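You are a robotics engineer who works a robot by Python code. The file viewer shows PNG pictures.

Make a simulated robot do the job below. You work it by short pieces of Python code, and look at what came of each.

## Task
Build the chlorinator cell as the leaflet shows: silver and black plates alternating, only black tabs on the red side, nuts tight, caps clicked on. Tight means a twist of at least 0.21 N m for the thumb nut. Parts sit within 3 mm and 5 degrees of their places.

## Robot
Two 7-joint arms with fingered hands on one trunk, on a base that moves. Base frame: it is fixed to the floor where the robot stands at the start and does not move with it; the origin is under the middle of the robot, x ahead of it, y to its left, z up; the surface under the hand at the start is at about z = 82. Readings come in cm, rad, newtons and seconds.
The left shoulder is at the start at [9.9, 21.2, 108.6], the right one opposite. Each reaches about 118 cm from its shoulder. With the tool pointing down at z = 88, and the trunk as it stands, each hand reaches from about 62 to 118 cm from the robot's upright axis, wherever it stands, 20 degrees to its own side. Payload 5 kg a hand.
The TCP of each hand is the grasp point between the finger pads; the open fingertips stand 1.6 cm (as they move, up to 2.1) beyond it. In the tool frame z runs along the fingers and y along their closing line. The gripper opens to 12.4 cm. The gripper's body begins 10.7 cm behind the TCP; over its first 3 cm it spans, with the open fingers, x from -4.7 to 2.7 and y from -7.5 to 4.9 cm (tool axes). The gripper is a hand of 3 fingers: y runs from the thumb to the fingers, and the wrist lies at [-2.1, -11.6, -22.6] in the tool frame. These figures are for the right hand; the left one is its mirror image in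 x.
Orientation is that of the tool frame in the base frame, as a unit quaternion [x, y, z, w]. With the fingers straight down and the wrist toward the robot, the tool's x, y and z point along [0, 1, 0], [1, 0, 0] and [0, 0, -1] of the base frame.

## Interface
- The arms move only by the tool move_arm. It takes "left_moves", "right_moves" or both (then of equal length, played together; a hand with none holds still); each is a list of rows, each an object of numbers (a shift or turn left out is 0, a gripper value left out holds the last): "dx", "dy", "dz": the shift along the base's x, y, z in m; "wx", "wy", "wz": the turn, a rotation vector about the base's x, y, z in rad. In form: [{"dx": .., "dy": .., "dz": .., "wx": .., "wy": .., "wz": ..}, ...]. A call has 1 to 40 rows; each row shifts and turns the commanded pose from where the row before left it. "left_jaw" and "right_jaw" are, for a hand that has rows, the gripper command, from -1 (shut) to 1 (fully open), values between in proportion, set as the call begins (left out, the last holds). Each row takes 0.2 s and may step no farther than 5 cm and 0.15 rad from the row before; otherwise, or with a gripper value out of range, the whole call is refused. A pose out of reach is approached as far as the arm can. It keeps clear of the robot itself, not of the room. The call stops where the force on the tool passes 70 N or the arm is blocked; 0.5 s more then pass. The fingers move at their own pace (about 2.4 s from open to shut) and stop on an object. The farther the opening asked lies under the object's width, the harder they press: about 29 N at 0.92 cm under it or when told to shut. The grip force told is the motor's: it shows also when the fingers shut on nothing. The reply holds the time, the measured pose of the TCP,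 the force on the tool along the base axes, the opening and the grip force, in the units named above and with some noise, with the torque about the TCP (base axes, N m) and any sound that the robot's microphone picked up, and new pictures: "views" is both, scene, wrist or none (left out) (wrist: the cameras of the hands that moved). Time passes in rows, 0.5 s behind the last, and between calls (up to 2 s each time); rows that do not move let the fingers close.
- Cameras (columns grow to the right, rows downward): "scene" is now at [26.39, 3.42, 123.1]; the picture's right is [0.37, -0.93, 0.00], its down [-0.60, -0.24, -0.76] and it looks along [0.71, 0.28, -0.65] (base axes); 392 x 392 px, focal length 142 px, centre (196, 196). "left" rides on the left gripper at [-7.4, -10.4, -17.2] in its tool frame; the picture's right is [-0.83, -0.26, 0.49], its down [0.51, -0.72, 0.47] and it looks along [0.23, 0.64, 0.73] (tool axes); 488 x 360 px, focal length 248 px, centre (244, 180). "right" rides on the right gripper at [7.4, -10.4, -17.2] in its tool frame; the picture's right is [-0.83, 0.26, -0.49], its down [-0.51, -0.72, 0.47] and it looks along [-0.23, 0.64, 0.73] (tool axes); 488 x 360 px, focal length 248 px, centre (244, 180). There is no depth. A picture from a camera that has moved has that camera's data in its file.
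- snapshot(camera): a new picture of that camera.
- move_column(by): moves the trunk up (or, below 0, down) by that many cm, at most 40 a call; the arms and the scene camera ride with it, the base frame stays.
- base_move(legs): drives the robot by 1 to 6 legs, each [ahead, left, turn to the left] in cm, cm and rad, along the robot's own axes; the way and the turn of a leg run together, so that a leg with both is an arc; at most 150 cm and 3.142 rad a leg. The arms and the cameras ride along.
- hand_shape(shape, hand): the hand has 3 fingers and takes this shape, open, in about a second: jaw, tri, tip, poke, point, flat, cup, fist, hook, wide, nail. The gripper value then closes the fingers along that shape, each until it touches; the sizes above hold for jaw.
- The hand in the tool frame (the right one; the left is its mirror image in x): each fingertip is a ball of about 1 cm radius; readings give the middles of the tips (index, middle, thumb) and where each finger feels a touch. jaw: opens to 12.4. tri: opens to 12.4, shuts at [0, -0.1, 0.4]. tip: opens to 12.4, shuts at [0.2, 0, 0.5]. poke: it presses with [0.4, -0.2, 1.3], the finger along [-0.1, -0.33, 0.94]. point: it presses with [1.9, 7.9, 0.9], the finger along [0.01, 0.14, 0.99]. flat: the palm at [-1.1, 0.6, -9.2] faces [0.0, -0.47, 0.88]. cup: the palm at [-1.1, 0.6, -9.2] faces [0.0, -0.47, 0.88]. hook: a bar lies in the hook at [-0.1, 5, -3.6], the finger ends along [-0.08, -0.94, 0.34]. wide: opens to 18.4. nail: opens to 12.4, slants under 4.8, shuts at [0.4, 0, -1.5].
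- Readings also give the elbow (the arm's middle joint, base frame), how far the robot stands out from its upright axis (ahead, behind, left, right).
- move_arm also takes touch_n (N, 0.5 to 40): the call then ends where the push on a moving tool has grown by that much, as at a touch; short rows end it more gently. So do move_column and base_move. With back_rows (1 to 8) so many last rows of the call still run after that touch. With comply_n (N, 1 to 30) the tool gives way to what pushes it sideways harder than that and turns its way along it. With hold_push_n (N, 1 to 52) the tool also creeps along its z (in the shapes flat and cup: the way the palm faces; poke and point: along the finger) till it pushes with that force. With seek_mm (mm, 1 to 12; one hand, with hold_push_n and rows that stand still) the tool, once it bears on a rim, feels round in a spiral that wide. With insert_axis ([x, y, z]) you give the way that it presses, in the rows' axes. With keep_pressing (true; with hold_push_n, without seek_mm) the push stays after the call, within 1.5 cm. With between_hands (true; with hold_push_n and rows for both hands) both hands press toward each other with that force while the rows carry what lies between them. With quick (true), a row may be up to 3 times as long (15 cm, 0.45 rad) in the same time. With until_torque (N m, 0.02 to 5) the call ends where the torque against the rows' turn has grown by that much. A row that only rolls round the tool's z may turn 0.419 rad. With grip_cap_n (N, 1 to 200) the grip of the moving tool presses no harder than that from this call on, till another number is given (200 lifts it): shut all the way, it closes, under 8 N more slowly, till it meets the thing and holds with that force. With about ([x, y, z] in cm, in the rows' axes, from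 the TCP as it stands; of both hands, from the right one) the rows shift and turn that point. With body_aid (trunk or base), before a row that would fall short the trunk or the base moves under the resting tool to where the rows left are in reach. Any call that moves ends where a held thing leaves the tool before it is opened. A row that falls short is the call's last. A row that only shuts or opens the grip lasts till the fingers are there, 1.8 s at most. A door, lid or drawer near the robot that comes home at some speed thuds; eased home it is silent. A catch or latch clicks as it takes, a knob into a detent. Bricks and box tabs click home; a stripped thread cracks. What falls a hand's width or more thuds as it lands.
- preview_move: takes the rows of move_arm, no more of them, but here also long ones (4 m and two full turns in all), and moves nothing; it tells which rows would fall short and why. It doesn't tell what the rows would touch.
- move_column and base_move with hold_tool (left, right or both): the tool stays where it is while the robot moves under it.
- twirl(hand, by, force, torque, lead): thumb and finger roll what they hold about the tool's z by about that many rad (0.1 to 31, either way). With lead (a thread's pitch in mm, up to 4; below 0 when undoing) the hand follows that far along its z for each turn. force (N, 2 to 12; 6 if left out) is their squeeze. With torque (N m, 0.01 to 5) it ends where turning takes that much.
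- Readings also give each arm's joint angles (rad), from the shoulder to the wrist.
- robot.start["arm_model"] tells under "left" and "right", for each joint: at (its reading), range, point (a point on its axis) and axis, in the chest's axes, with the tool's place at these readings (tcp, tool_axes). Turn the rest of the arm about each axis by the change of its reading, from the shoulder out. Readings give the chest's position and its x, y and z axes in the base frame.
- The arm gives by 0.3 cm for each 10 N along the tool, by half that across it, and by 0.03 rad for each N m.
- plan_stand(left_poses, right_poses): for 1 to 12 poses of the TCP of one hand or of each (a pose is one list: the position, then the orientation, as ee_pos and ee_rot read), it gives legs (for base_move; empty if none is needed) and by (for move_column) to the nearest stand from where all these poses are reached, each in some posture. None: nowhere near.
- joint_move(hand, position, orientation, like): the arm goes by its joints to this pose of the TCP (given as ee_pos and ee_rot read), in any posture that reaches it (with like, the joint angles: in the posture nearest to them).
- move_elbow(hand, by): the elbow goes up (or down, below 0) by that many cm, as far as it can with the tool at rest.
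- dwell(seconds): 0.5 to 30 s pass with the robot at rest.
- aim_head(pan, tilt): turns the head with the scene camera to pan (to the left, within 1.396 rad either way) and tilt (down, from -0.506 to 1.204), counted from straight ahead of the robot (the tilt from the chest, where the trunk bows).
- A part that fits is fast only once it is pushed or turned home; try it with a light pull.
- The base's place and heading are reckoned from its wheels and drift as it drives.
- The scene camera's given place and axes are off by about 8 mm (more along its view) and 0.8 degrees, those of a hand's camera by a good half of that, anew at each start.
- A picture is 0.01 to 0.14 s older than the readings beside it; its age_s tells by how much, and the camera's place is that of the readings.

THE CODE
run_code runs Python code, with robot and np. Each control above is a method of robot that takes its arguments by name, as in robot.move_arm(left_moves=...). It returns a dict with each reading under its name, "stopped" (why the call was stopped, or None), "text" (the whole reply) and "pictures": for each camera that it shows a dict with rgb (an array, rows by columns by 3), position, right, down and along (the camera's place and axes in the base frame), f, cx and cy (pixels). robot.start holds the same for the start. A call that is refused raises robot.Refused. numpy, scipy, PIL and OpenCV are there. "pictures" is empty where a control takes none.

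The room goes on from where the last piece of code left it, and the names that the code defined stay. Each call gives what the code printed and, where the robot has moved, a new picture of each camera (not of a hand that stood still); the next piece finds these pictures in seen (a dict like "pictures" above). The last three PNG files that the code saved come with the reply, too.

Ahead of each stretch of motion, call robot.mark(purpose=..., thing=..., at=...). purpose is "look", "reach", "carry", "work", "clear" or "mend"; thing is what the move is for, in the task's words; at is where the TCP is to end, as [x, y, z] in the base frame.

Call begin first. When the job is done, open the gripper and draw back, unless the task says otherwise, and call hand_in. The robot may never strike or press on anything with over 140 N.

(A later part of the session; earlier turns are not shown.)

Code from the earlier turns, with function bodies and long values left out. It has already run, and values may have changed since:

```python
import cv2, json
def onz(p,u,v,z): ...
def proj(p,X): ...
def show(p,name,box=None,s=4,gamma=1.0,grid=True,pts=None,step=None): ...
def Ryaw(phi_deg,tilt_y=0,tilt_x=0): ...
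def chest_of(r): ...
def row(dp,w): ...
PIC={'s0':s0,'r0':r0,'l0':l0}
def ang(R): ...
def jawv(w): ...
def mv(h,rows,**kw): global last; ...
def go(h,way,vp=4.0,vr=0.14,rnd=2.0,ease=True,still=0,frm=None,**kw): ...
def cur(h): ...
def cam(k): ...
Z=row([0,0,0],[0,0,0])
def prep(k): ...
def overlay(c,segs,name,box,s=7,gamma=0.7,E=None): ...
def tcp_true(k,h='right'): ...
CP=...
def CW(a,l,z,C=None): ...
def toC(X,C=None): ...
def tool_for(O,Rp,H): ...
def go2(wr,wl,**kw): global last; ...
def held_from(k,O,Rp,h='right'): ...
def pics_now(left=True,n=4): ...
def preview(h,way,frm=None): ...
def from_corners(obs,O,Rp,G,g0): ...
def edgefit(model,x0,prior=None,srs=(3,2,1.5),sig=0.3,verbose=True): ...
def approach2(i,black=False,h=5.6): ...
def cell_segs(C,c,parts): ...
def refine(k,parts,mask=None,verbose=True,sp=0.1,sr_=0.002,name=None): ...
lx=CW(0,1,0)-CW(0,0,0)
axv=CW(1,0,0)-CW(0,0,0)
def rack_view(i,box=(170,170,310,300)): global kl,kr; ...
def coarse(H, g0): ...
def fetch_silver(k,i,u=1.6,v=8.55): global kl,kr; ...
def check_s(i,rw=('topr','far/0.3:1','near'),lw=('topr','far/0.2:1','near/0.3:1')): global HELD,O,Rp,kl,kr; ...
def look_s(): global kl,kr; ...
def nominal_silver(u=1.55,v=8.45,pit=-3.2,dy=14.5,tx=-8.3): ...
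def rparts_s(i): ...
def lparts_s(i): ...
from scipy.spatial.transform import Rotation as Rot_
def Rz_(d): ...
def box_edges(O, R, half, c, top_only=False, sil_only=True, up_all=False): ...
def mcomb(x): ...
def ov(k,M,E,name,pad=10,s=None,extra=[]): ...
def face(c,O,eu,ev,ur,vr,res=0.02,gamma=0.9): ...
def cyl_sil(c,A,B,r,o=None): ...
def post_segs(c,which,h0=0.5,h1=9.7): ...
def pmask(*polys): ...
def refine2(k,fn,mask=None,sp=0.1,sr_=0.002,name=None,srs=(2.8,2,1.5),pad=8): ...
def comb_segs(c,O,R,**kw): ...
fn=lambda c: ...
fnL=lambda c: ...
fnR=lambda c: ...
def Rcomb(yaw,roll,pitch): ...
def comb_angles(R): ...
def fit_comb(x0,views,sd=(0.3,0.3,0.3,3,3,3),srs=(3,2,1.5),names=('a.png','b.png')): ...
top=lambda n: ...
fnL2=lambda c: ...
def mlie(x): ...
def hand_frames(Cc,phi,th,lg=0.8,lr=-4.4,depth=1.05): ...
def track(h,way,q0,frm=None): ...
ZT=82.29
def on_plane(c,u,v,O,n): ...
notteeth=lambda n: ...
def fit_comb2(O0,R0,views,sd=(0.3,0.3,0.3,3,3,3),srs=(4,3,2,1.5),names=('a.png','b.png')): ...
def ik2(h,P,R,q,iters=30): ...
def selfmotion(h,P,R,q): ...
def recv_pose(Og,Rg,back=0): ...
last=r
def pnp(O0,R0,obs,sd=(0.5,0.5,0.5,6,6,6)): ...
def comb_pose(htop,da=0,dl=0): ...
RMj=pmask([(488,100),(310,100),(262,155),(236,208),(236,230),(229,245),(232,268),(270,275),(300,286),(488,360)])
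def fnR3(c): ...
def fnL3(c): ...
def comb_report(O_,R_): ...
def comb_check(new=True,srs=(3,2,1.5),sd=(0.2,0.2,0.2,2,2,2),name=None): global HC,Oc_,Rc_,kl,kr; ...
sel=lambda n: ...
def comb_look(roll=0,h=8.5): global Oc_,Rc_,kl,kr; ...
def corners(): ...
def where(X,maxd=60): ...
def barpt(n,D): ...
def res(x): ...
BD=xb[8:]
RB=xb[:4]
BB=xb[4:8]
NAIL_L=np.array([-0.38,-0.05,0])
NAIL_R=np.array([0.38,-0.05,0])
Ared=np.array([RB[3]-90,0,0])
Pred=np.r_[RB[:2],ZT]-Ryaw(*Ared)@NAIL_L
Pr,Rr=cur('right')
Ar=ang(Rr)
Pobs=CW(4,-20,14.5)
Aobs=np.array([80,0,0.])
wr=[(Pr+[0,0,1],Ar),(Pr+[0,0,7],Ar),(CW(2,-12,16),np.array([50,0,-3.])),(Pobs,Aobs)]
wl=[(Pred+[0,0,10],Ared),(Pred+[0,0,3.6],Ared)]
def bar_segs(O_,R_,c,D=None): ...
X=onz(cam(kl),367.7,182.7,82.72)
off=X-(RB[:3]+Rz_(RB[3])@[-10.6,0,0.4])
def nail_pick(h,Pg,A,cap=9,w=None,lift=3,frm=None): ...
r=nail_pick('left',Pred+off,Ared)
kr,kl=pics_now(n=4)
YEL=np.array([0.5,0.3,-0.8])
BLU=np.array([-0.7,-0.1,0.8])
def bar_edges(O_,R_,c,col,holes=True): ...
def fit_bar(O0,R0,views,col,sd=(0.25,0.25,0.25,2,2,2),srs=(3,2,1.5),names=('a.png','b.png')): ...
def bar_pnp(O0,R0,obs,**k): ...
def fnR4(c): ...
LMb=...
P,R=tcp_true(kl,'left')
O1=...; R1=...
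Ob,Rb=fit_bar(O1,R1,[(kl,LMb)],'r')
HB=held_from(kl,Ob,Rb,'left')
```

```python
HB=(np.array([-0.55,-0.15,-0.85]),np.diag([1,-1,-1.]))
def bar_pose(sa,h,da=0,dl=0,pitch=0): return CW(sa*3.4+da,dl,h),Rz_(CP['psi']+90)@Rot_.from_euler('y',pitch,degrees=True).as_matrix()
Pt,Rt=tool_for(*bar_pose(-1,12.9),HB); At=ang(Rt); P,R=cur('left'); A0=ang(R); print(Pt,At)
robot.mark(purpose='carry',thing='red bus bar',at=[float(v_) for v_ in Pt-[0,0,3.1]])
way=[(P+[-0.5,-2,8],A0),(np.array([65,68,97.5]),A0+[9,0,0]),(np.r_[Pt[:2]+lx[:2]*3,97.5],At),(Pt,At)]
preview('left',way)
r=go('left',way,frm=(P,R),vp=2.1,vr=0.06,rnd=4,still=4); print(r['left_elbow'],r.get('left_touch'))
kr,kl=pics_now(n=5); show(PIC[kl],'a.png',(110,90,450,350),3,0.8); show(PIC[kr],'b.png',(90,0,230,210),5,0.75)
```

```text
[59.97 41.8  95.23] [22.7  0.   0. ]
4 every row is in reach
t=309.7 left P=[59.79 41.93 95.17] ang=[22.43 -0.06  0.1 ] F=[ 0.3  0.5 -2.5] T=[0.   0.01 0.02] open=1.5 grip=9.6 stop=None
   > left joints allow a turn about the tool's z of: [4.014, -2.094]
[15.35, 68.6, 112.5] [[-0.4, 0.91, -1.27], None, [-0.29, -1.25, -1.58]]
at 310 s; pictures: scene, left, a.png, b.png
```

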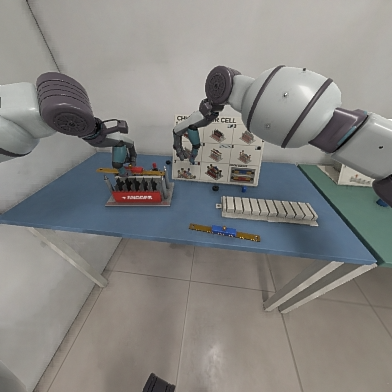

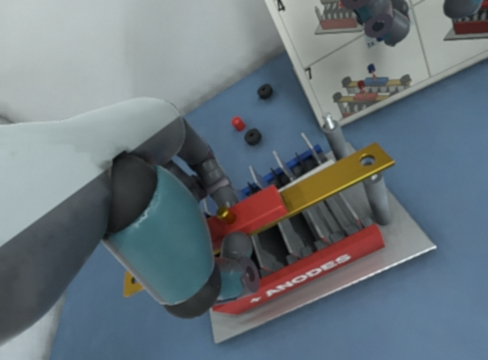

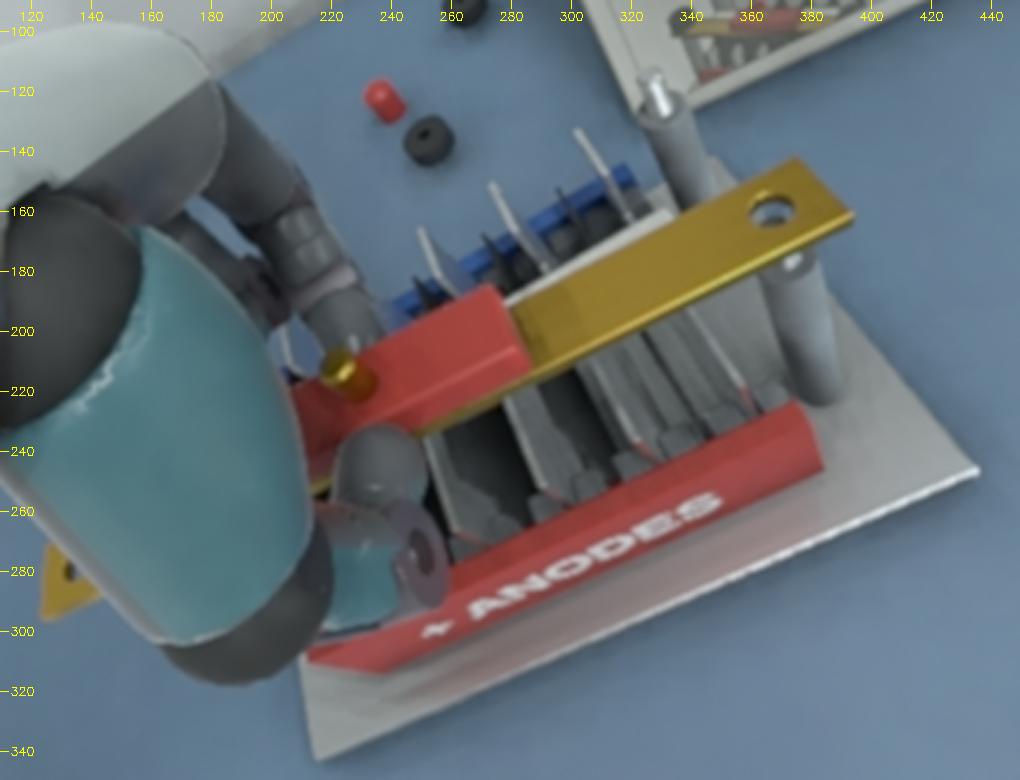

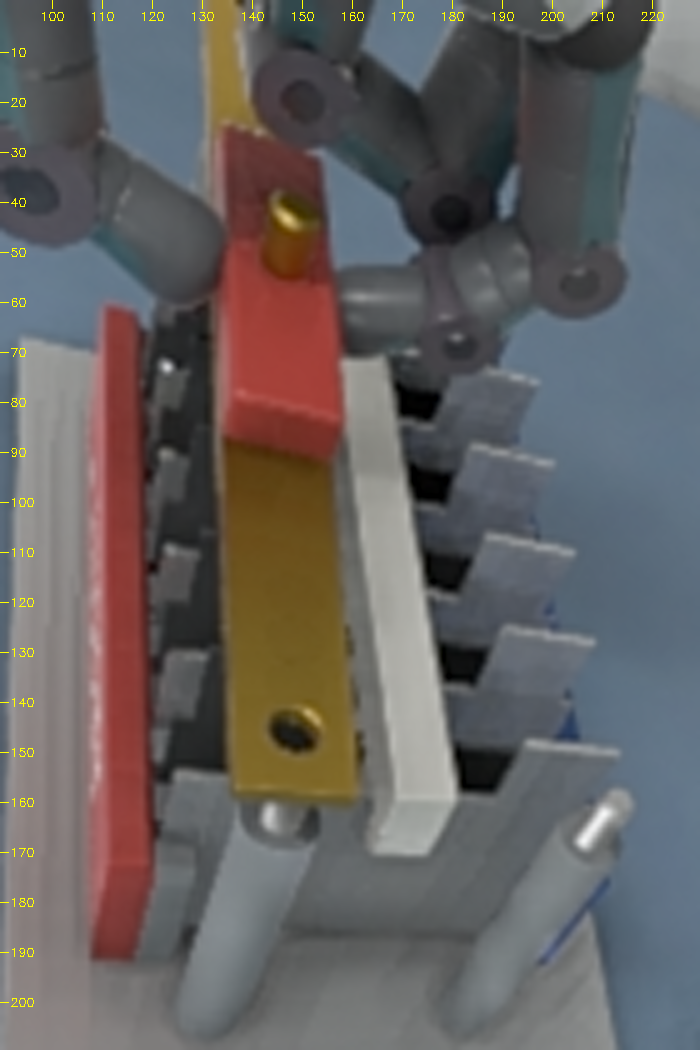

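```python
def hullmask(k,pts): return pmask(cv2.convexHull(proj(cam(k),np.array(pts)).astype(np.int32))[:,0])
def barmask(k,O_,R_,g=0.25): return hullmask(k,[O_+R_@[i*(11.85+g),j*(1.02+g),z_] for i in(-1,1) for j in(-1,1) for z_ in(-g,0.4+g)])|hullmask(k,[O_+R_@[i*4.2,j*1.25,z_] for i in(-1,1) for j in(-1,1) for z_ in(0,2)])
def fnL4(c): return cell_segs(CP,c,['rti','rbo','rRv','rRt','bN','bRall'])+post_segs(c,[(1,-1,3,9.6),(-1,-1,0.5,9.6)])
LHinR=pmask([(90,0),(230,0),(230,68),(160,78),(110,66),(90,52)])
BD[3]=7.95
def bar_report(O_,R_,sa):
    o=[toC(O_+R_@[s*10.6,0,0])-[sa*3.4,s*10.6,0] for s in (1,-1)]; print('left hole',o[0],'right hole',o[1],'angles',comb_angles(Rz_(-CP['psi']-90)@R_)); return o
def red_check(new=True,srs=(3,2,1.5),sd=(0.25,0.25,0.25,2,2,2),LH=None):
    global kr,kl,Ob,Rb,HB
    if new: kr,kl=pics_now(n=5)
    P,R=tcp_true(kl,'left'); O0=P+R@HB[0]; R0=R@HB[1]
    LH=hullmask(kr,[P+R@np.array(p) for p in [(-1.6,-6.5,-2),(-1.6,-1.2,-0.3),(-1.6,-1.2,-3),(-1.6,-6.5,-8)]])|hullmask(kr,[P+R@np.array(p) for p in [(-1.6,0.9,-0.4),(-1.6,5,-0.8),(-1.6,7.5,-4),(-1.6,7.5,-10),(-1.6,0.9,-3)]])|hullmask(kr,[P+R@np.array(p) for p in [(0,-1.6,-5),(0,0,-4.2),(0,4,-2),(0,4,-10),(0,-1.6,-10)]])
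    refine2(kr,fnR4,RMj|LH|barmask(kr,O0,R0)); refine2(kl,fnL4,LMb|barmask(kl,O0,R0))
    P,R=tcp_true(kl,'left'); O0=P+R@HB[0]; R0=R@HB[1]; bar_report(O0,R0,-1)
    Ob,Rb=fit_bar(O0,R0,[(kl,LMb),(kr,LH)],'r',sd=sd,srs=srs); HB=held_from(kl,Ob,Rb,'left'); print(HB[0]); return bar_report(Ob,Rb,-1)
refine2(kr,fnR4,RMj|LHinR|pmask([(128,0),(165,0),(165,162),(128,162)])); refine2(kl,fnL4,LMb|pmask([(200,210),(375,135),(400,165),(220,260)]),name='c.png')
P,R=tcp_true(kl,'left')
O1,R1=bar_pnp(P+R@HB[0],R@HB[1],[(kl,'hR',367,159),(kl,'sRft',375.5,141),(kl,'sRnt',394,160.5),(kl,'sLnt',123,295),(kl,'pin',223,211),(kr,'hR',149,145.3),(kr,'sRnt',136,157.5),(kr,'sRft',161,159),(kr,'pin',148,41.5)],sd=(0.4,0.3,0.3,3,3,3))
bar_report(O1,R1,-1); HB=held_from(kl,O1,R1,'left'); red_check(new=False,srs=(2.5,2,1.5))
```

```text
r81 dp [-0.09  0.07  0.19 -0.08  0.13  0.02] n 16 rms 0.42 [-0.1 -0.   1.  -0.1  0.1 -0.1  0.1  1.  -0.5  0.1 -0.4  0.3  0.   0.4  0.1 -0.1]
l72 dp [-0.04  0.16  0.09  0.01 -0.01  0.08] n 14 rms 0.21 [ 0.3 -0.1 -0.   0.  -0.1 -0.4 -0.2 -0.3  0.3 -0.1 -0.1  0.1  0.1  0.3]
pnp [-0.09 -0.13  0.03 -0.38 -3.79 -0.07] [ 0.4  0.2  0.4  0.3 -0.1 -0.2 -0.1 -0.2 -0.2  0.4 -0.4  0.6  1.3 -0.6 -0.1 -0.3  0.1 -0. ]
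left hole [-0.22  0.06 13.66] right hole [-0.28  0.11 12.26] angles [-0.19 -0.38 -3.78]
r81 dp [-0.09  0.07  0.19 -0.08  0.13  0.02] n 16 rms 0.41 [-0.1 -0.   1.  -0.1  0.1 -0.1  0.1  1.  -0.4  0.1 -0.4  0.3  0.   0.4  0.  -0.1]
l72 dp [-0.04  0.15  0.09  0.02 -0.01  0.09] n 14 rms 0.21 [ 0.3 -0.1 -0.   0.  -0.1 -0.4 -0.2 -0.3  0.3 -0.1 -0.1  0.1  0.1  0.3]
left hole [-0.22  0.06 13.66] right hole [-0.28  0.11 12.26] angles [-0.19 -0.38 -3.78]
fit [ 0.    0.03 -0.06 -0.16  0.06  0.18] sd [0.01 0.01 0.01 0.39 0.05 0.04]
   edges [(68, 0.21, 0.22), (2, 0.38, 0.01), (72, -0.19, 0.12), (10, -0.1, 0.13), 0, 0, (24, 0.02, 0.05), (20, 0.11, 0.21), (53, 0.68, 0.12), (1, -0.95, 0.0), (22, -0.32, 0.17), 0, (7, -0.17, 0.23), (6, -0.19, 0.21), 0, (41, -0.2, 0.13), 0, (43, 0.65, 0.18), (16, 0.35, 0.14), (25, 1.02, 0.09), (14, -0.27, 0.09), (21, 0.4, 0.11), (7, -0.84, 0.06), 0, (33, 0.53, 0.2), (11, -0.66, 0.51), (20, -0.01, 0.18), (7, -0.5, 0.1), (6, 0.12, 0.03), (3, -0.97, 0.08), (7, -0.05, 0.06)]
[-0.61 -0.27 -0.82]
left hole [-0.24  0.09 13.59] right hole [-0.23  0.13 12.21] angles [-0.02 -0.55 -3.72]
at 310 s; pictures: c.png, a.png, b.png
```

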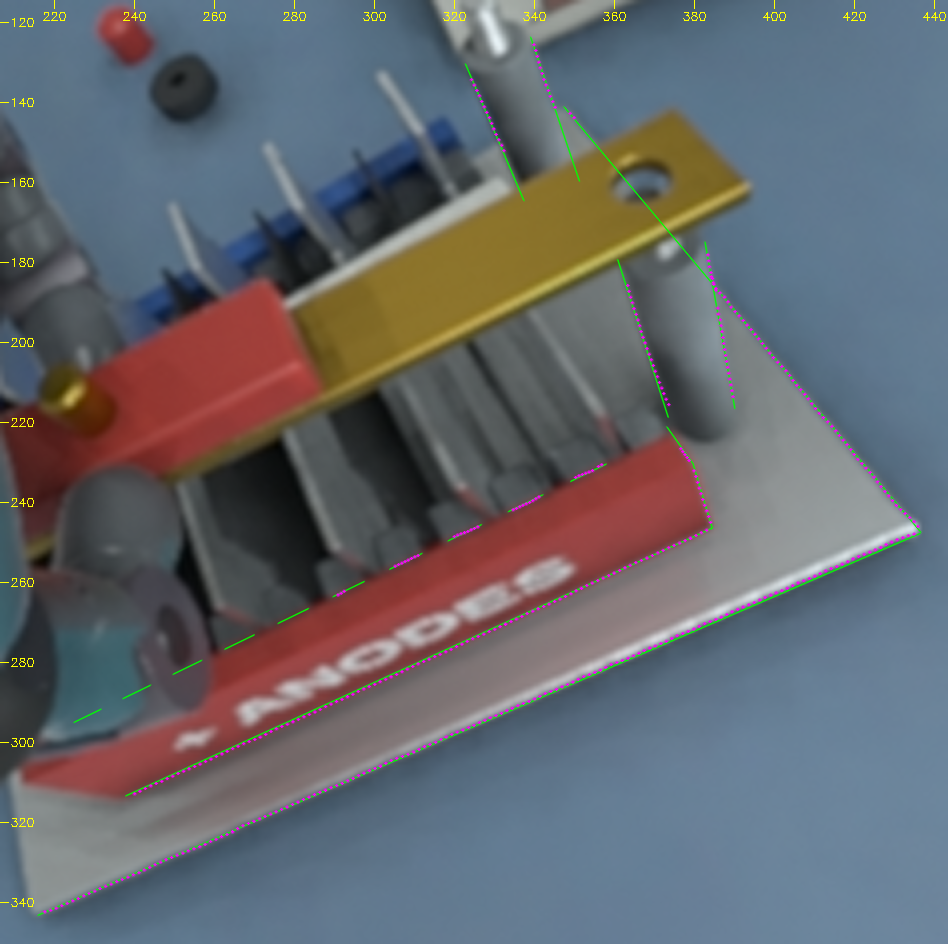

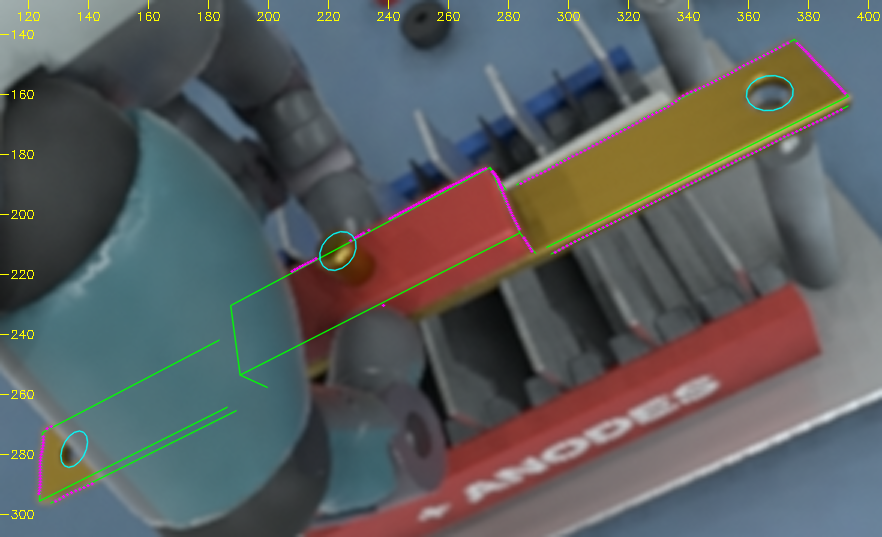

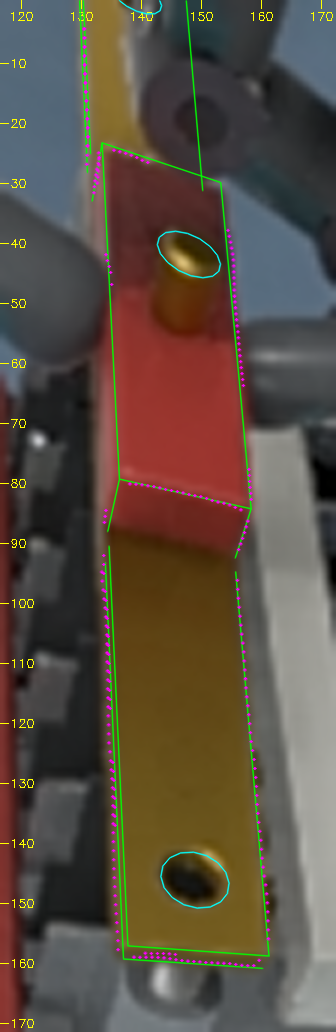

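```python
def bar_to(h,k,sa,hc,pitch,da=0,dl=0,**kw):
    P,R=tcp_true(k,h); Pt,Rt=tool_for(*bar_pose(sa,hc,da,dl,pitch),HB); print('step',Pt-P,ang(Rt)-ang(R))
    return go(h,[(Pt,ang(Rt))],frm=(P,R),**{**dict(vp=0.4,vr=0.015,still=3),**kw})
bar_to('left',kl,-1,11.9,-1.5); red_check()
```

```text
step [ 0.27 -0.04 -1.02] [ 0.02 -2.22  0.54]
t=311.1 left P=[60.31 41.87 94.28] ang=[22.44 -2.38  0.47] F=[ 0.  -0.9 -3.3] T=[ 0.04 -0.02  0.04] open=1.5 grip=8.9 stop=None
   > left joints allow a turn about the tool's z of: [4.014, -2.094]
r82 dp [-0.07  0.08  0.18 -0.08  0.15  0.06] n 16 rms 0.46 [-0.  -0.2  1.1 -0.1  0.2 -0.1  0.3  1.2 -0.5  0.2 -0.4  0.3  0.   0.3 -0.  -0.1]
l73 dp [-0.01  0.09  0.14 -0.01 -0.03  0.06] n 15 rms 0.19 [-0.1  0.  -0.  -0.   0.1 -0.1 -0.4 -0.2 -0.4  0.3 -0.1 -0.1  0.1  0.1  0.3]
left hole [ 0.11 -0.07 12.3 ] right hole [ 0.06 -0.06 11.82] angles [-0.14 -0.05 -1.31]
fit [ 0.03  0.01 -0.06 -0.57  0.18 -0.14] sd [0.01 0.   0.01 0.38 0.05 0.03]
   edges [(68, 0.18, 0.23), (2, 0.36, 0.06), (72, -0.27, 0.13), (9, -0.02, 0.02), 0, 0, (24, 0.01, 0.05), (18, 0.81, 0.13), (46, 0.72, 0.1), (1, -0.99, 0.0), (22, -0.21, 0.12), 0, (6, -0.77, 0.21), (6, -0.14, 0.19), 0, (40, -0.09, 0.09), 0, (41, 0.63, 0.24), (21, 0.19, 0.09), (22, 0.92, 0.1), (21, -0.42, 0.05), (20, 0.22, 0.15), (3, -0.91, 0.04), (8, -0.26, 0.1), (26, 0.35, 0.15), (12, -0.56, 0.5), (19, -0.26, 0.17), (8, -0.2, 0.13), (6, 0.17, 0.05), (3, -1.0, 0.11), (7, -0.07, 0.13)]
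[-0.61 -0.24 -0.76]
left hole [ 0.16 -0.07 12.21] right hole [ 0.06 -0.06 11.79] angles [-0.29 -0.62 -1.13]
at 311 s; pictures: scene, left, a.png, b.png
```

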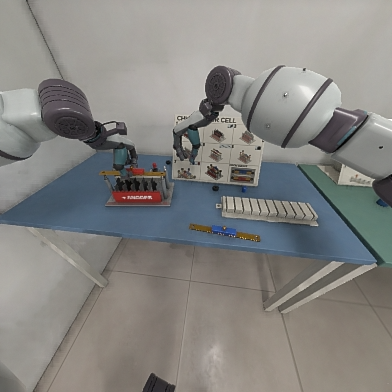

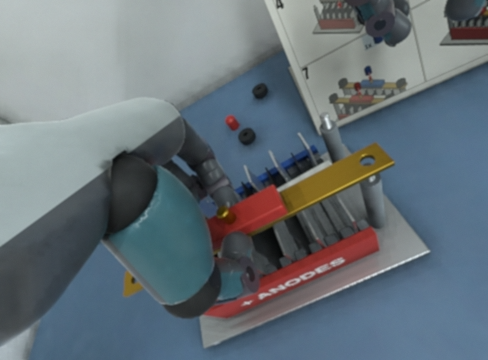

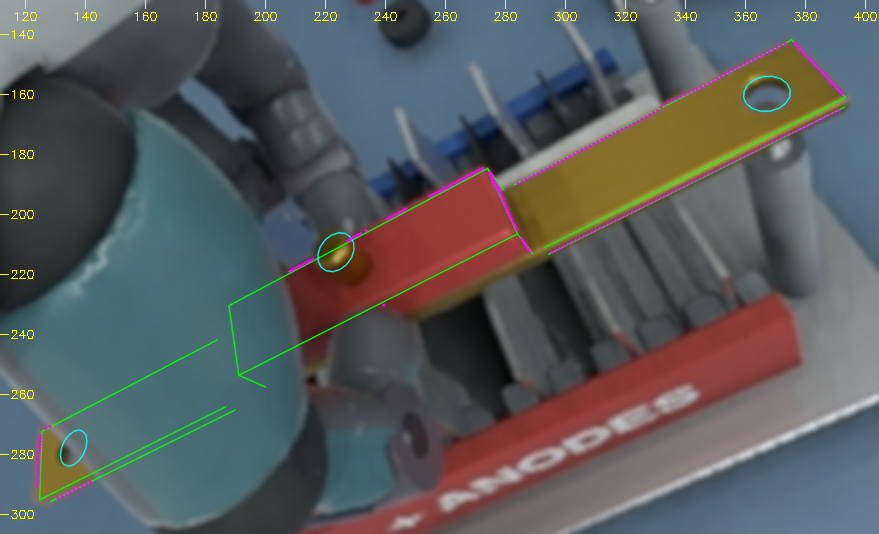

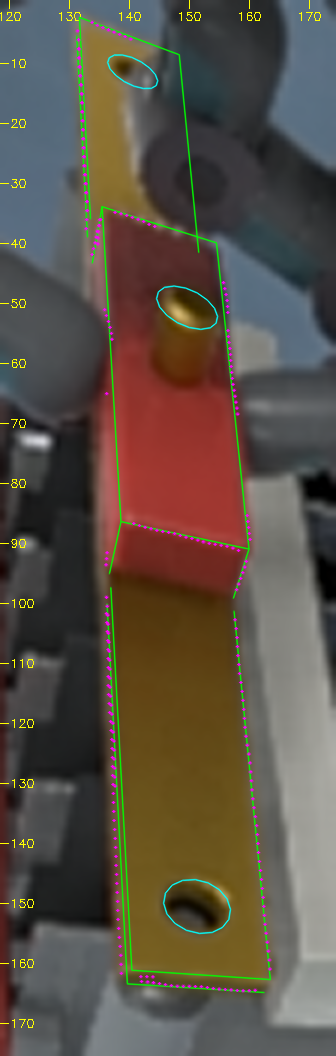

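```python
w=np.array([0,0,np.radians(0.2)]); d=-axv*0.1+lx*0.05
rows=[row(d+[0,0,-0.1],w)]+[row([0,0,-0.2],[0,0,0])]*4+[row([0,0,-0.3],-axv*np.radians(0.28))]*4+[row([0,0,-0.15],[0,0,0])]*2
print((Rot_.from_rotvec(-axv*0.01).as_matrix()@lx)[2])
r=mv('left',rows,touch_n=3); print(r.get('left_touch')); red_check()
```

```text
-0.009999833334166633
t=314.0 left P=[60.16 41.91 92.1 ] ang=[22.61 -3.43  0.6 ] F=[ 0.2  0.6 -1.3] T=[ 0.01 -0.03  0.  ] open=1.5 grip=9.1 stop=stopped in row 11 (left hand): the force on the tool changed by as much as was asked; the commanded pose now lies on the row's line, as far along as the tool got
   > left joints allow a turn about the tool's z of: [4.014, -2.094]
   > stopped in row 11 (left hand): the force on the tool changed by as much as was asked; the commanded pose now lies on the row's line, as far along as the tool got
[[-0.35, 0.84, -1.27], None, [-0.33, -1.32, -1.63]]
r83 dp [-0.08  0.08  0.18 -0.08  0.15  0.02] n 15 rms 0.41 [-0.1  0.   1.1 -0.1  0.2 -0.1  0.6 -0.5  0.2 -0.4  0.4  0.   0.3 -0.  -0.1]
l74 dp [-0.05  0.2   0.28 -0.01 -0.08  0.14] n 15 rms 0.18 [-0.1 -0.   0.1  0.2 -0.  -0.1 -0.3 -0.2  0.2  0.4 -0.2  0.   0.  -0.   0.3]
left hole [ 0.1  -0.03  9.84] right hole [ 0.07 -0.03  9.82] angles [-0.07 -0.51 -0.05]
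fit [ 0.01 -0.01  0.05 -0.27 -0.31  0.46] sd [0.01 0.01 0.01 0.43 0.05 0.04]
   edges [(68, -0.12, 0.21), (2, 0.75, 0.03), (72, -0.02, 0.12), (10, -0.16, 0.09), 0, 0, (24, -0.05, 0.05), (13, 0.12, 0.21), (50, 0.19, 0.13), (1, -0.82, 0.0), (22, -0.31, 0.34), 0, (6, -0.72, 0.11), (6, -0.3, 0.22), 0, (38, -0.21, 0.31), 0, (39, 0.71, 0.12), (20, 0.18, 0.15), (12, 0.98, 0.03), (20, -0.34, 0.08), (19, 0.68, 0.04), (19, -0.75, 0.08), (6, -0.76, 0.07), (18, 0.55, 0.11), (21, -0.5, 0.39), (17, -0.13, 0.1), 0, (5, 0.45, 0.08), (1, -1.05, 0.0), (6, 0.37, 0.02)]
[-0.62 -0.24 -0.81]
left hole [ 0.01 -0.04  9.94] right hole [ 0.16 -0.04  9.81] angles [ 0.39 -0.78 -0.36]
at 314 s; pictures: scene, left, a.png, b.png
```

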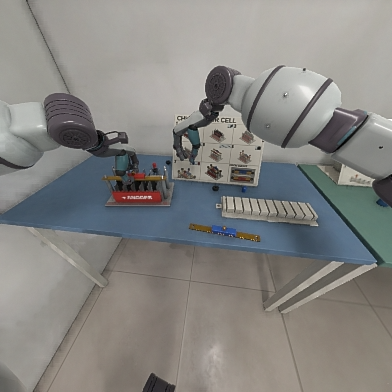

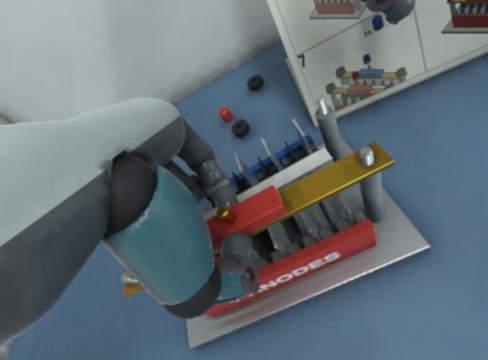

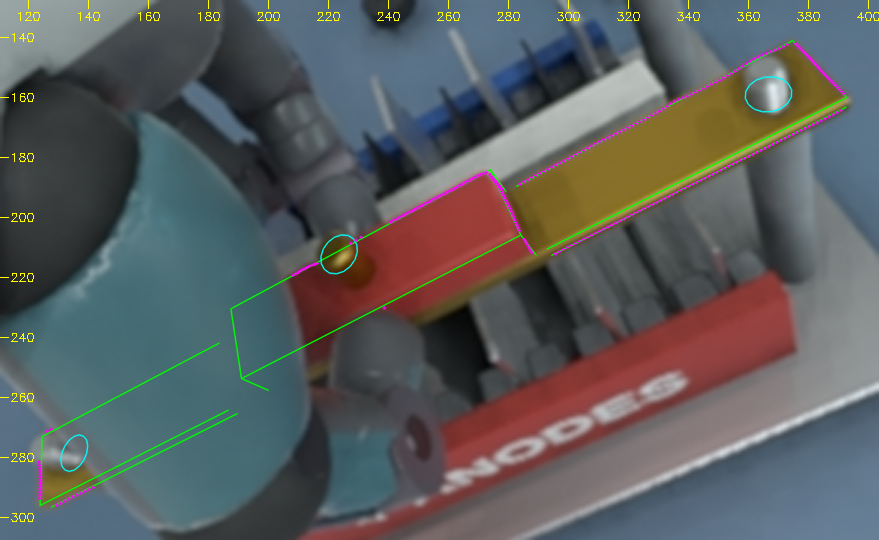

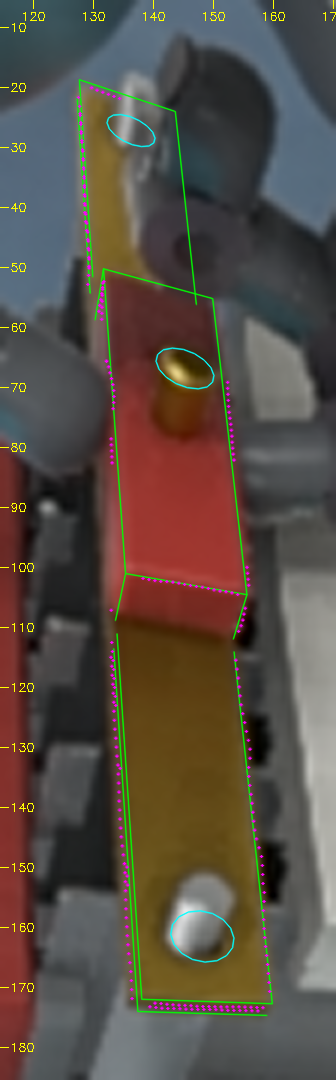

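```python
Pl,Rl_=cur('left'); Al0=ang(Rl_); PobsL=np.array([69,67,97.]); AobsL=np.array([-45,0,-8.])
robot.mark(purpose='clear',thing='red bus bar',at=[float(v_) for v_ in PobsL])
r=mv('left',[Z],jaw=jawv(3.2),grip_cap_n=200); print(r.get('left_touch'))
Ablue=np.array([BB[3]-90,0,0]); Pblue=np.r_[BB[:2],ZT]-Ryaw(*Ablue)@NAIL_R
robot.mark(purpose='reach',thing='blue bus bar',at=[float(v_) for v_ in Pblue+[0,0,-0.7]])
last=robot.hand_shape(shape='nail',hand='right')
wl=[(Pl+[0,0,6.5],Al0),(np.array([62,58,100.]),np.array([-10,0,-4.])),(PobsL,AobsL)]
wr=[(np.array([62,11,96.]),np.array([30,0,0.])),(Pblue+[0,0,9],Ablue),(Pblue+[0,0,3.6],Ablue)]
preview('left',wl); preview('right',wr+[(Pblue+[0,0,-0.7],Ablue)])
r=go2(wr,wl,vp=2.8,vr=0.12,rnd=3,right_jaw=jawv(3.1),grip_cap_n=200); r=mv('right',[Z,Z]); print(r['left_elbow'],r['right_elbow'],r['right_fingertips'])
kr,kl=pics_now(n=4)
overlay(cam(kr),bar_segs(BB[:3],Rz_(BB[3]),cam(kr)),'a.png',(80,140,360,320),4,0.8); show(PIC[kl],'b.png',(290,0,470,220),5,0.75)
```

```text
t=315.5 left P=[60.16 41.91 92.1 ] ang=[22.61 -3.43  0.6 ] F=[ 0.5 -0.2 -0.7] T=[-0.01 -0.01  0.  ] open=3.38 grip=0.1 stop=None
   > left joints allow a turn about the tool's z of: [4.014, -2.094]
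None
4 every row is in reach
4 every row is in reach
t=320.0 right P=[56.79  4.77 86.07] ang=[ 9.82 -0.16  0.01] F=[0.7 0.2 0.3] T=[0.   0.02 0.01] open=3.04 grip=0.0 stop=None
   > left joints allow a turn about the tool's z of: [1.92, -4.189]
   > right joints allow a turn about the tool's z of: [1.396, -4.538]
t=320.0 left P=[68.9  67.19 97.17] ang=[-44.91   0.49  -8.4 ] F=[0.2 0.6 0.4] T=[ 0.01 -0.01  0.02] open=3.32 grip=0.0 stop=None
   > left joints allow a turn about the tool's z of: [1.92, -4.189]
   > right joints allow a turn about the tool's z of: [1.396, -4.538]
t=320.4 right P=[56.79  4.77 86.08] ang=[ 9.82 -0.16  0.01] F=[-1.1  0.6 -0.2] T=[-0.01  0.02 -0.01] open=3.04 grip=0.1 stop=None
   > right joints allow a turn about the tool's z of: [1.396, -4.538]
[17.11, 68.15, 113.62] [52.77, -43.14, 111.66] [[0.39, 2.51, -1.36], [-1.27, -0.43, -5.68], [0.29, -2.55, -1.81]]
at 320 s; pictures: scene, right, left, a.png, b.png
```

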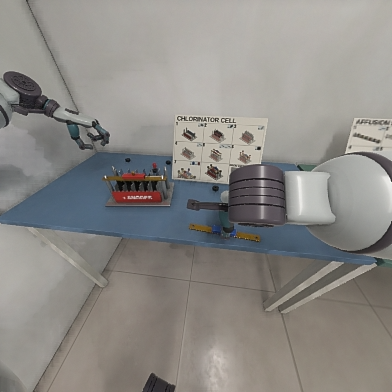

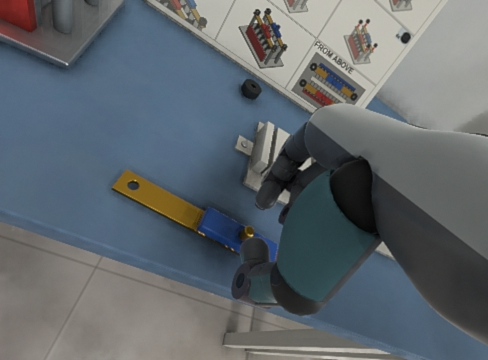

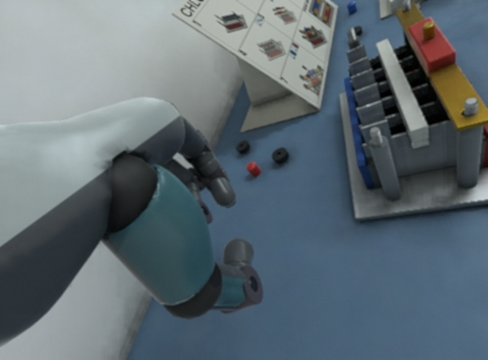

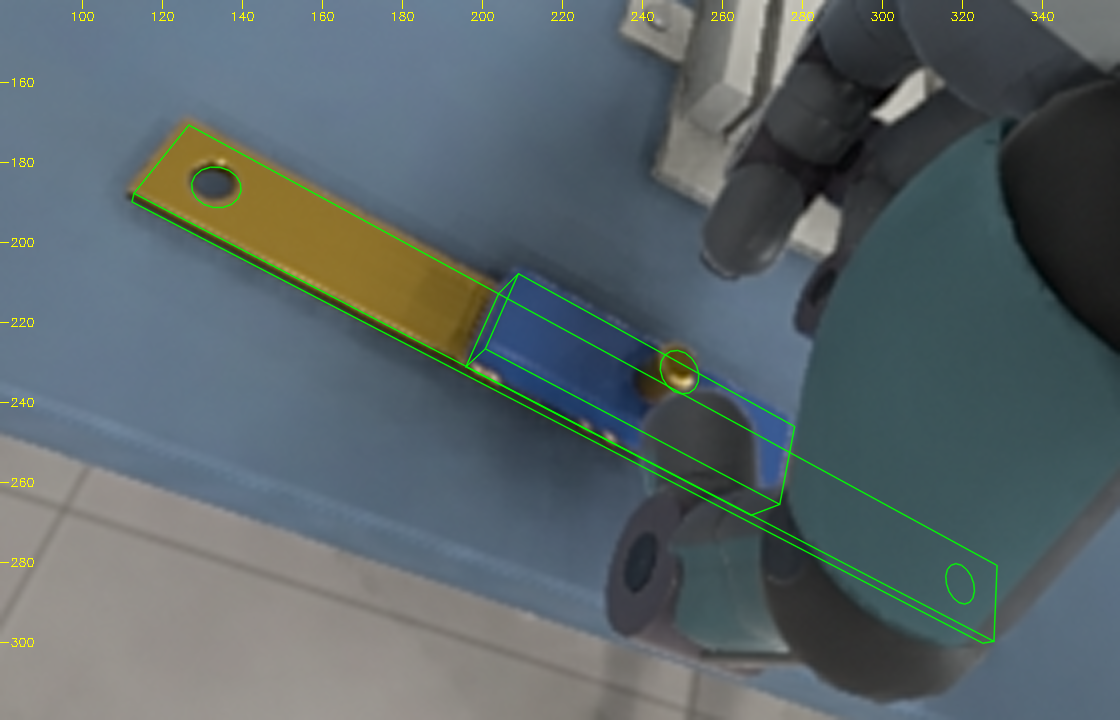

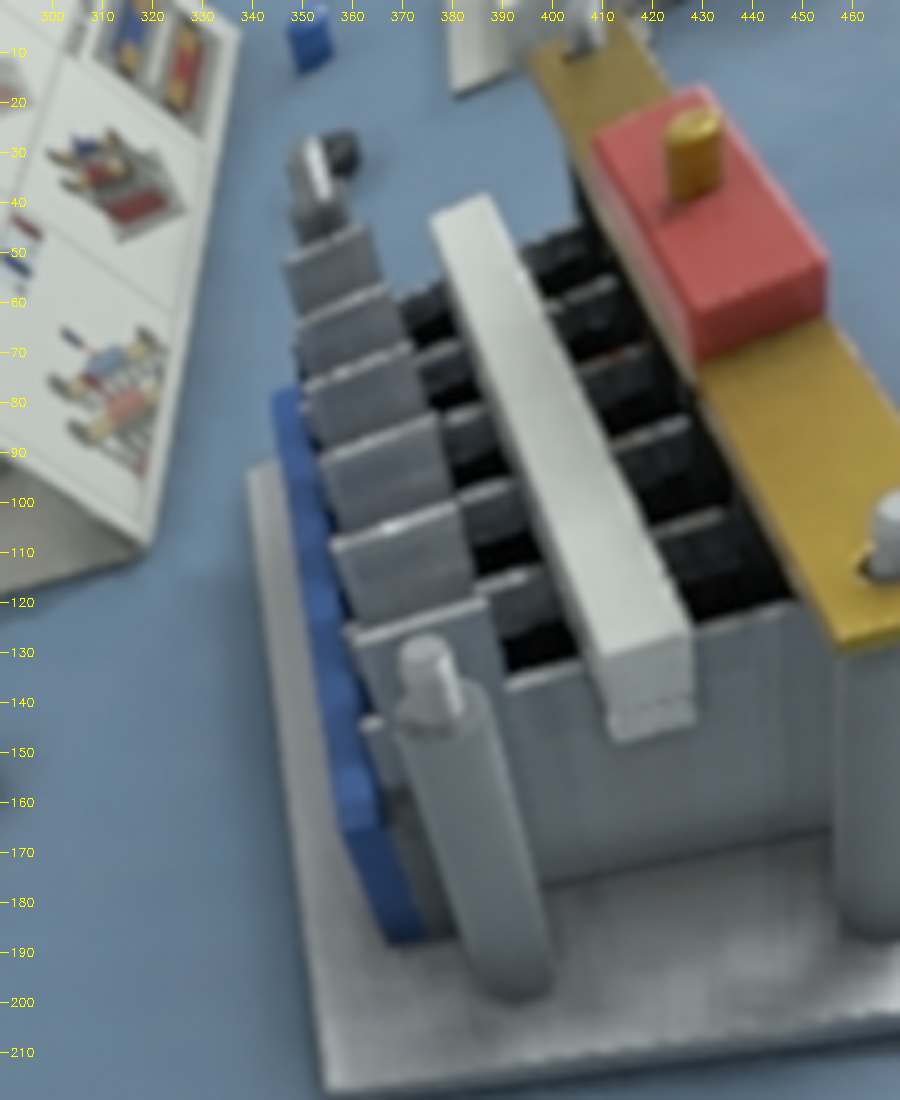

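```python
X=onz(cam(kr),132.8,184.8,82.7); X0=BB[:3]+Rz_(BB[3])@[10.6,0,0.4]; off=X-X0; off[2]=0; print(off)
def nail_pick(h,Pg,A,cap=9,w=None,lift=3,frm=None):
    go(h,[(Pg+[0,0,0.3],A)],frm=frm or cur(h),vp=1.3,ease=False,**({'jaw':jawv(w)} if w else {}))
    e_=(Pg-cur(h)[0])*[1,1,0]; print('trim',e_)
    r=mv(h,[row(e_+[0,0,-0.3],[0,0,0])]+[row([0,0,-0.3],[0,0,0])]*5,touch_n=3); print(r.get(h+'_touch'))
    r=mv(h,[Z]*3,jaw=-1,grip_cap_n=cap,hold_push_n=3); print(r[h+'_fingertips'],r.get(h+'_touch'))
    if lift and r[h+'_opening']>0.7:
        r=mv(h,[row([0,0,0.8],[0,0,0])]*lift+[Z]*2); print(r[h+'_fingertips'],r.get(h+'_touch'))
    return r
r=nail_pick('right',Pblue+off,Ablue)
kr,kl=pics_now(n=4); P,R=tcp_true(kr); overlay(cam(kr),bar_segs(P+R@[0.38,-0.15,-0.85],R@np.diag([1,-1,-1.]),cam(kr)),'a.png',(80,120,380,320),4,0.8)
```

```text
[0.06 0.13 0.  ]
t=321.5 right P=[57.24  4.58 82.51] ang=[10.3   0.26  0.22] F=[-0.4  0.2  0.3] T=[ 0.   -0.04  0.05] open=3.04 grip=0.2 stop=None
   > right joints allow a turn about the tool's z of: [1.396, -4.538]
trim [-0.12  0.03 -0.  ]
t=323.1 right P=[57.45  4.53 81.46] ang=[10.23  0.34  0.13] F=[ 0.6 -0.3  1.4] T=[ 0.01 -0.06 -0.01] open=3.12 grip=0.0 stop=stopped in row 6 (right hand): the force on the tool changed by as much as was asked; the commanded pose now lies on the row's line, as far along as the tool got
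   > right joints allow a turn about the tool's z of: [1.396, -4.538]
   > stopped in row 6 (right hand): the force on the tool changed by as much as was asked; the commanded pose now lies on the row's line, as far along as the tool got
[[0.89, 1.96, -0.42], None, None]
t=325.4 right P=[57.36  4.35 81.59] ang=[10.23  0.25  0.06] F=[-0.1 -0.8  2.3] T=[ 0.01  0.01 -0.02] open=1.68 grip=9.2 stop=None
   > right joints allow a turn about the tool's z of: [1.396, -4.538]
[[0.56, 1.67, -1.52], [-1.23, -0.31, -6.98], [0.31, -2.22, -1.71]] [[0.36, 0.94, -1.31], None, [0.3, -1.22, -1.78]]
t=326.4 right P=[57.29  4.38 83.77] ang=[10.23  0.35  0.29] F=[ 0.3  0.1 -2.4] T=[-0.03 -0.02  0.01] open=1.59 grip=9.3 stop=None
   > right joints allow a turn about the tool's z of: [1.396, -4.538]
[[0.59, 1.55, -1.38], [-1.23, -0.31, -6.98], [0.3, -2.15, -1.67]] [[0.45, 0.93, -1.38], None, [0.31, -1.34, -1.67]]
at 326 s; pictures: scene, right, a.png
```

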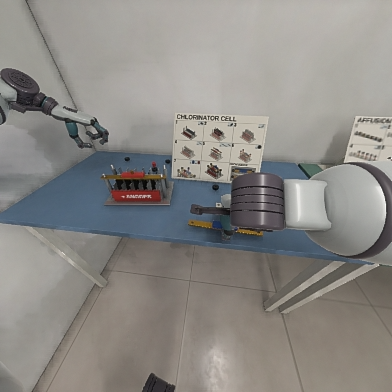

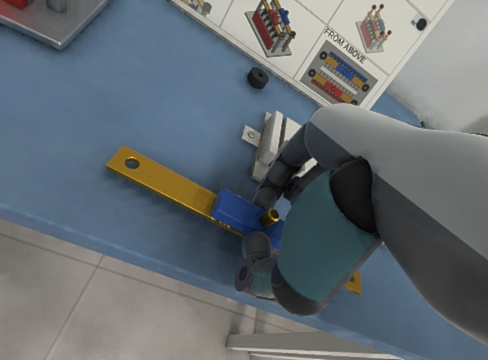

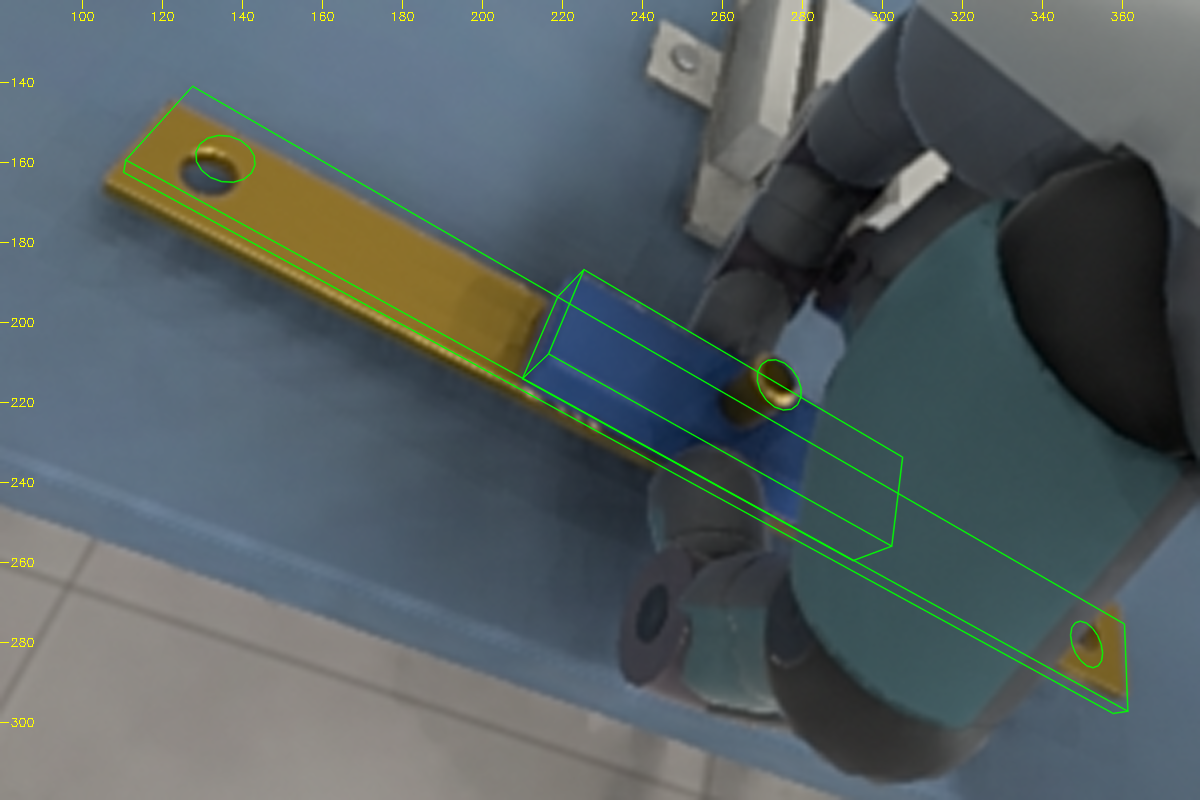

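```python
HB=(np.array([0.55,-0.25,-0.8]),np.diag([1,-1,-1.]))
Pt,Rt=tool_for(*bar_pose(1,13.0),HB); At=ang(Rt); P,R=cur('right'); A0=ang(R); print(Pt,At)
robot.mark(purpose='carry',thing='blue bus bar',at=[float(v_) for v_ in Pt-[0,0,3.2]])
way=[(P+[0.3,2,8],A0),(np.array([66,20,98.]),A0+[7,0,0]),(np.r_[Pt[:2]-lx[:2]*3,98],At),(Pt,At)]
preview('right',way)
r=go('right',way,frm=(P,R),vp=2.1,vr=0.06,rnd=4,still=4); print(r['right_elbow'],r.get('right_touch'))
kr,kl=pics_now(n=5); show(PIC[kr],'a.png',(40,100,380,360),3,0.8); show(PIC[kl],'b.png',(300,0,440,170),6,0.75)
```

```text
[66.76 43.45 95.38] [22.7  0.   0. ]
4 every row is in reach
t=332.3 right P=[66.87 43.41 95.54] ang=[22.33 -0.26  0.38] F=[ 0.5  0.6 -2.2] T=[-0.02 -0.01 -0.03] open=1.57 grip=8.8 stop=None
   > right joints allow a turn about the tool's z of: [0.698, -1.92]
[55.06, -7.03, 116.29] [[0.51, 0.93, -1.55], None, [0.39, -1.32, -1.66]]
at 332 s; pictures: scene, right, a.png, b.png
```

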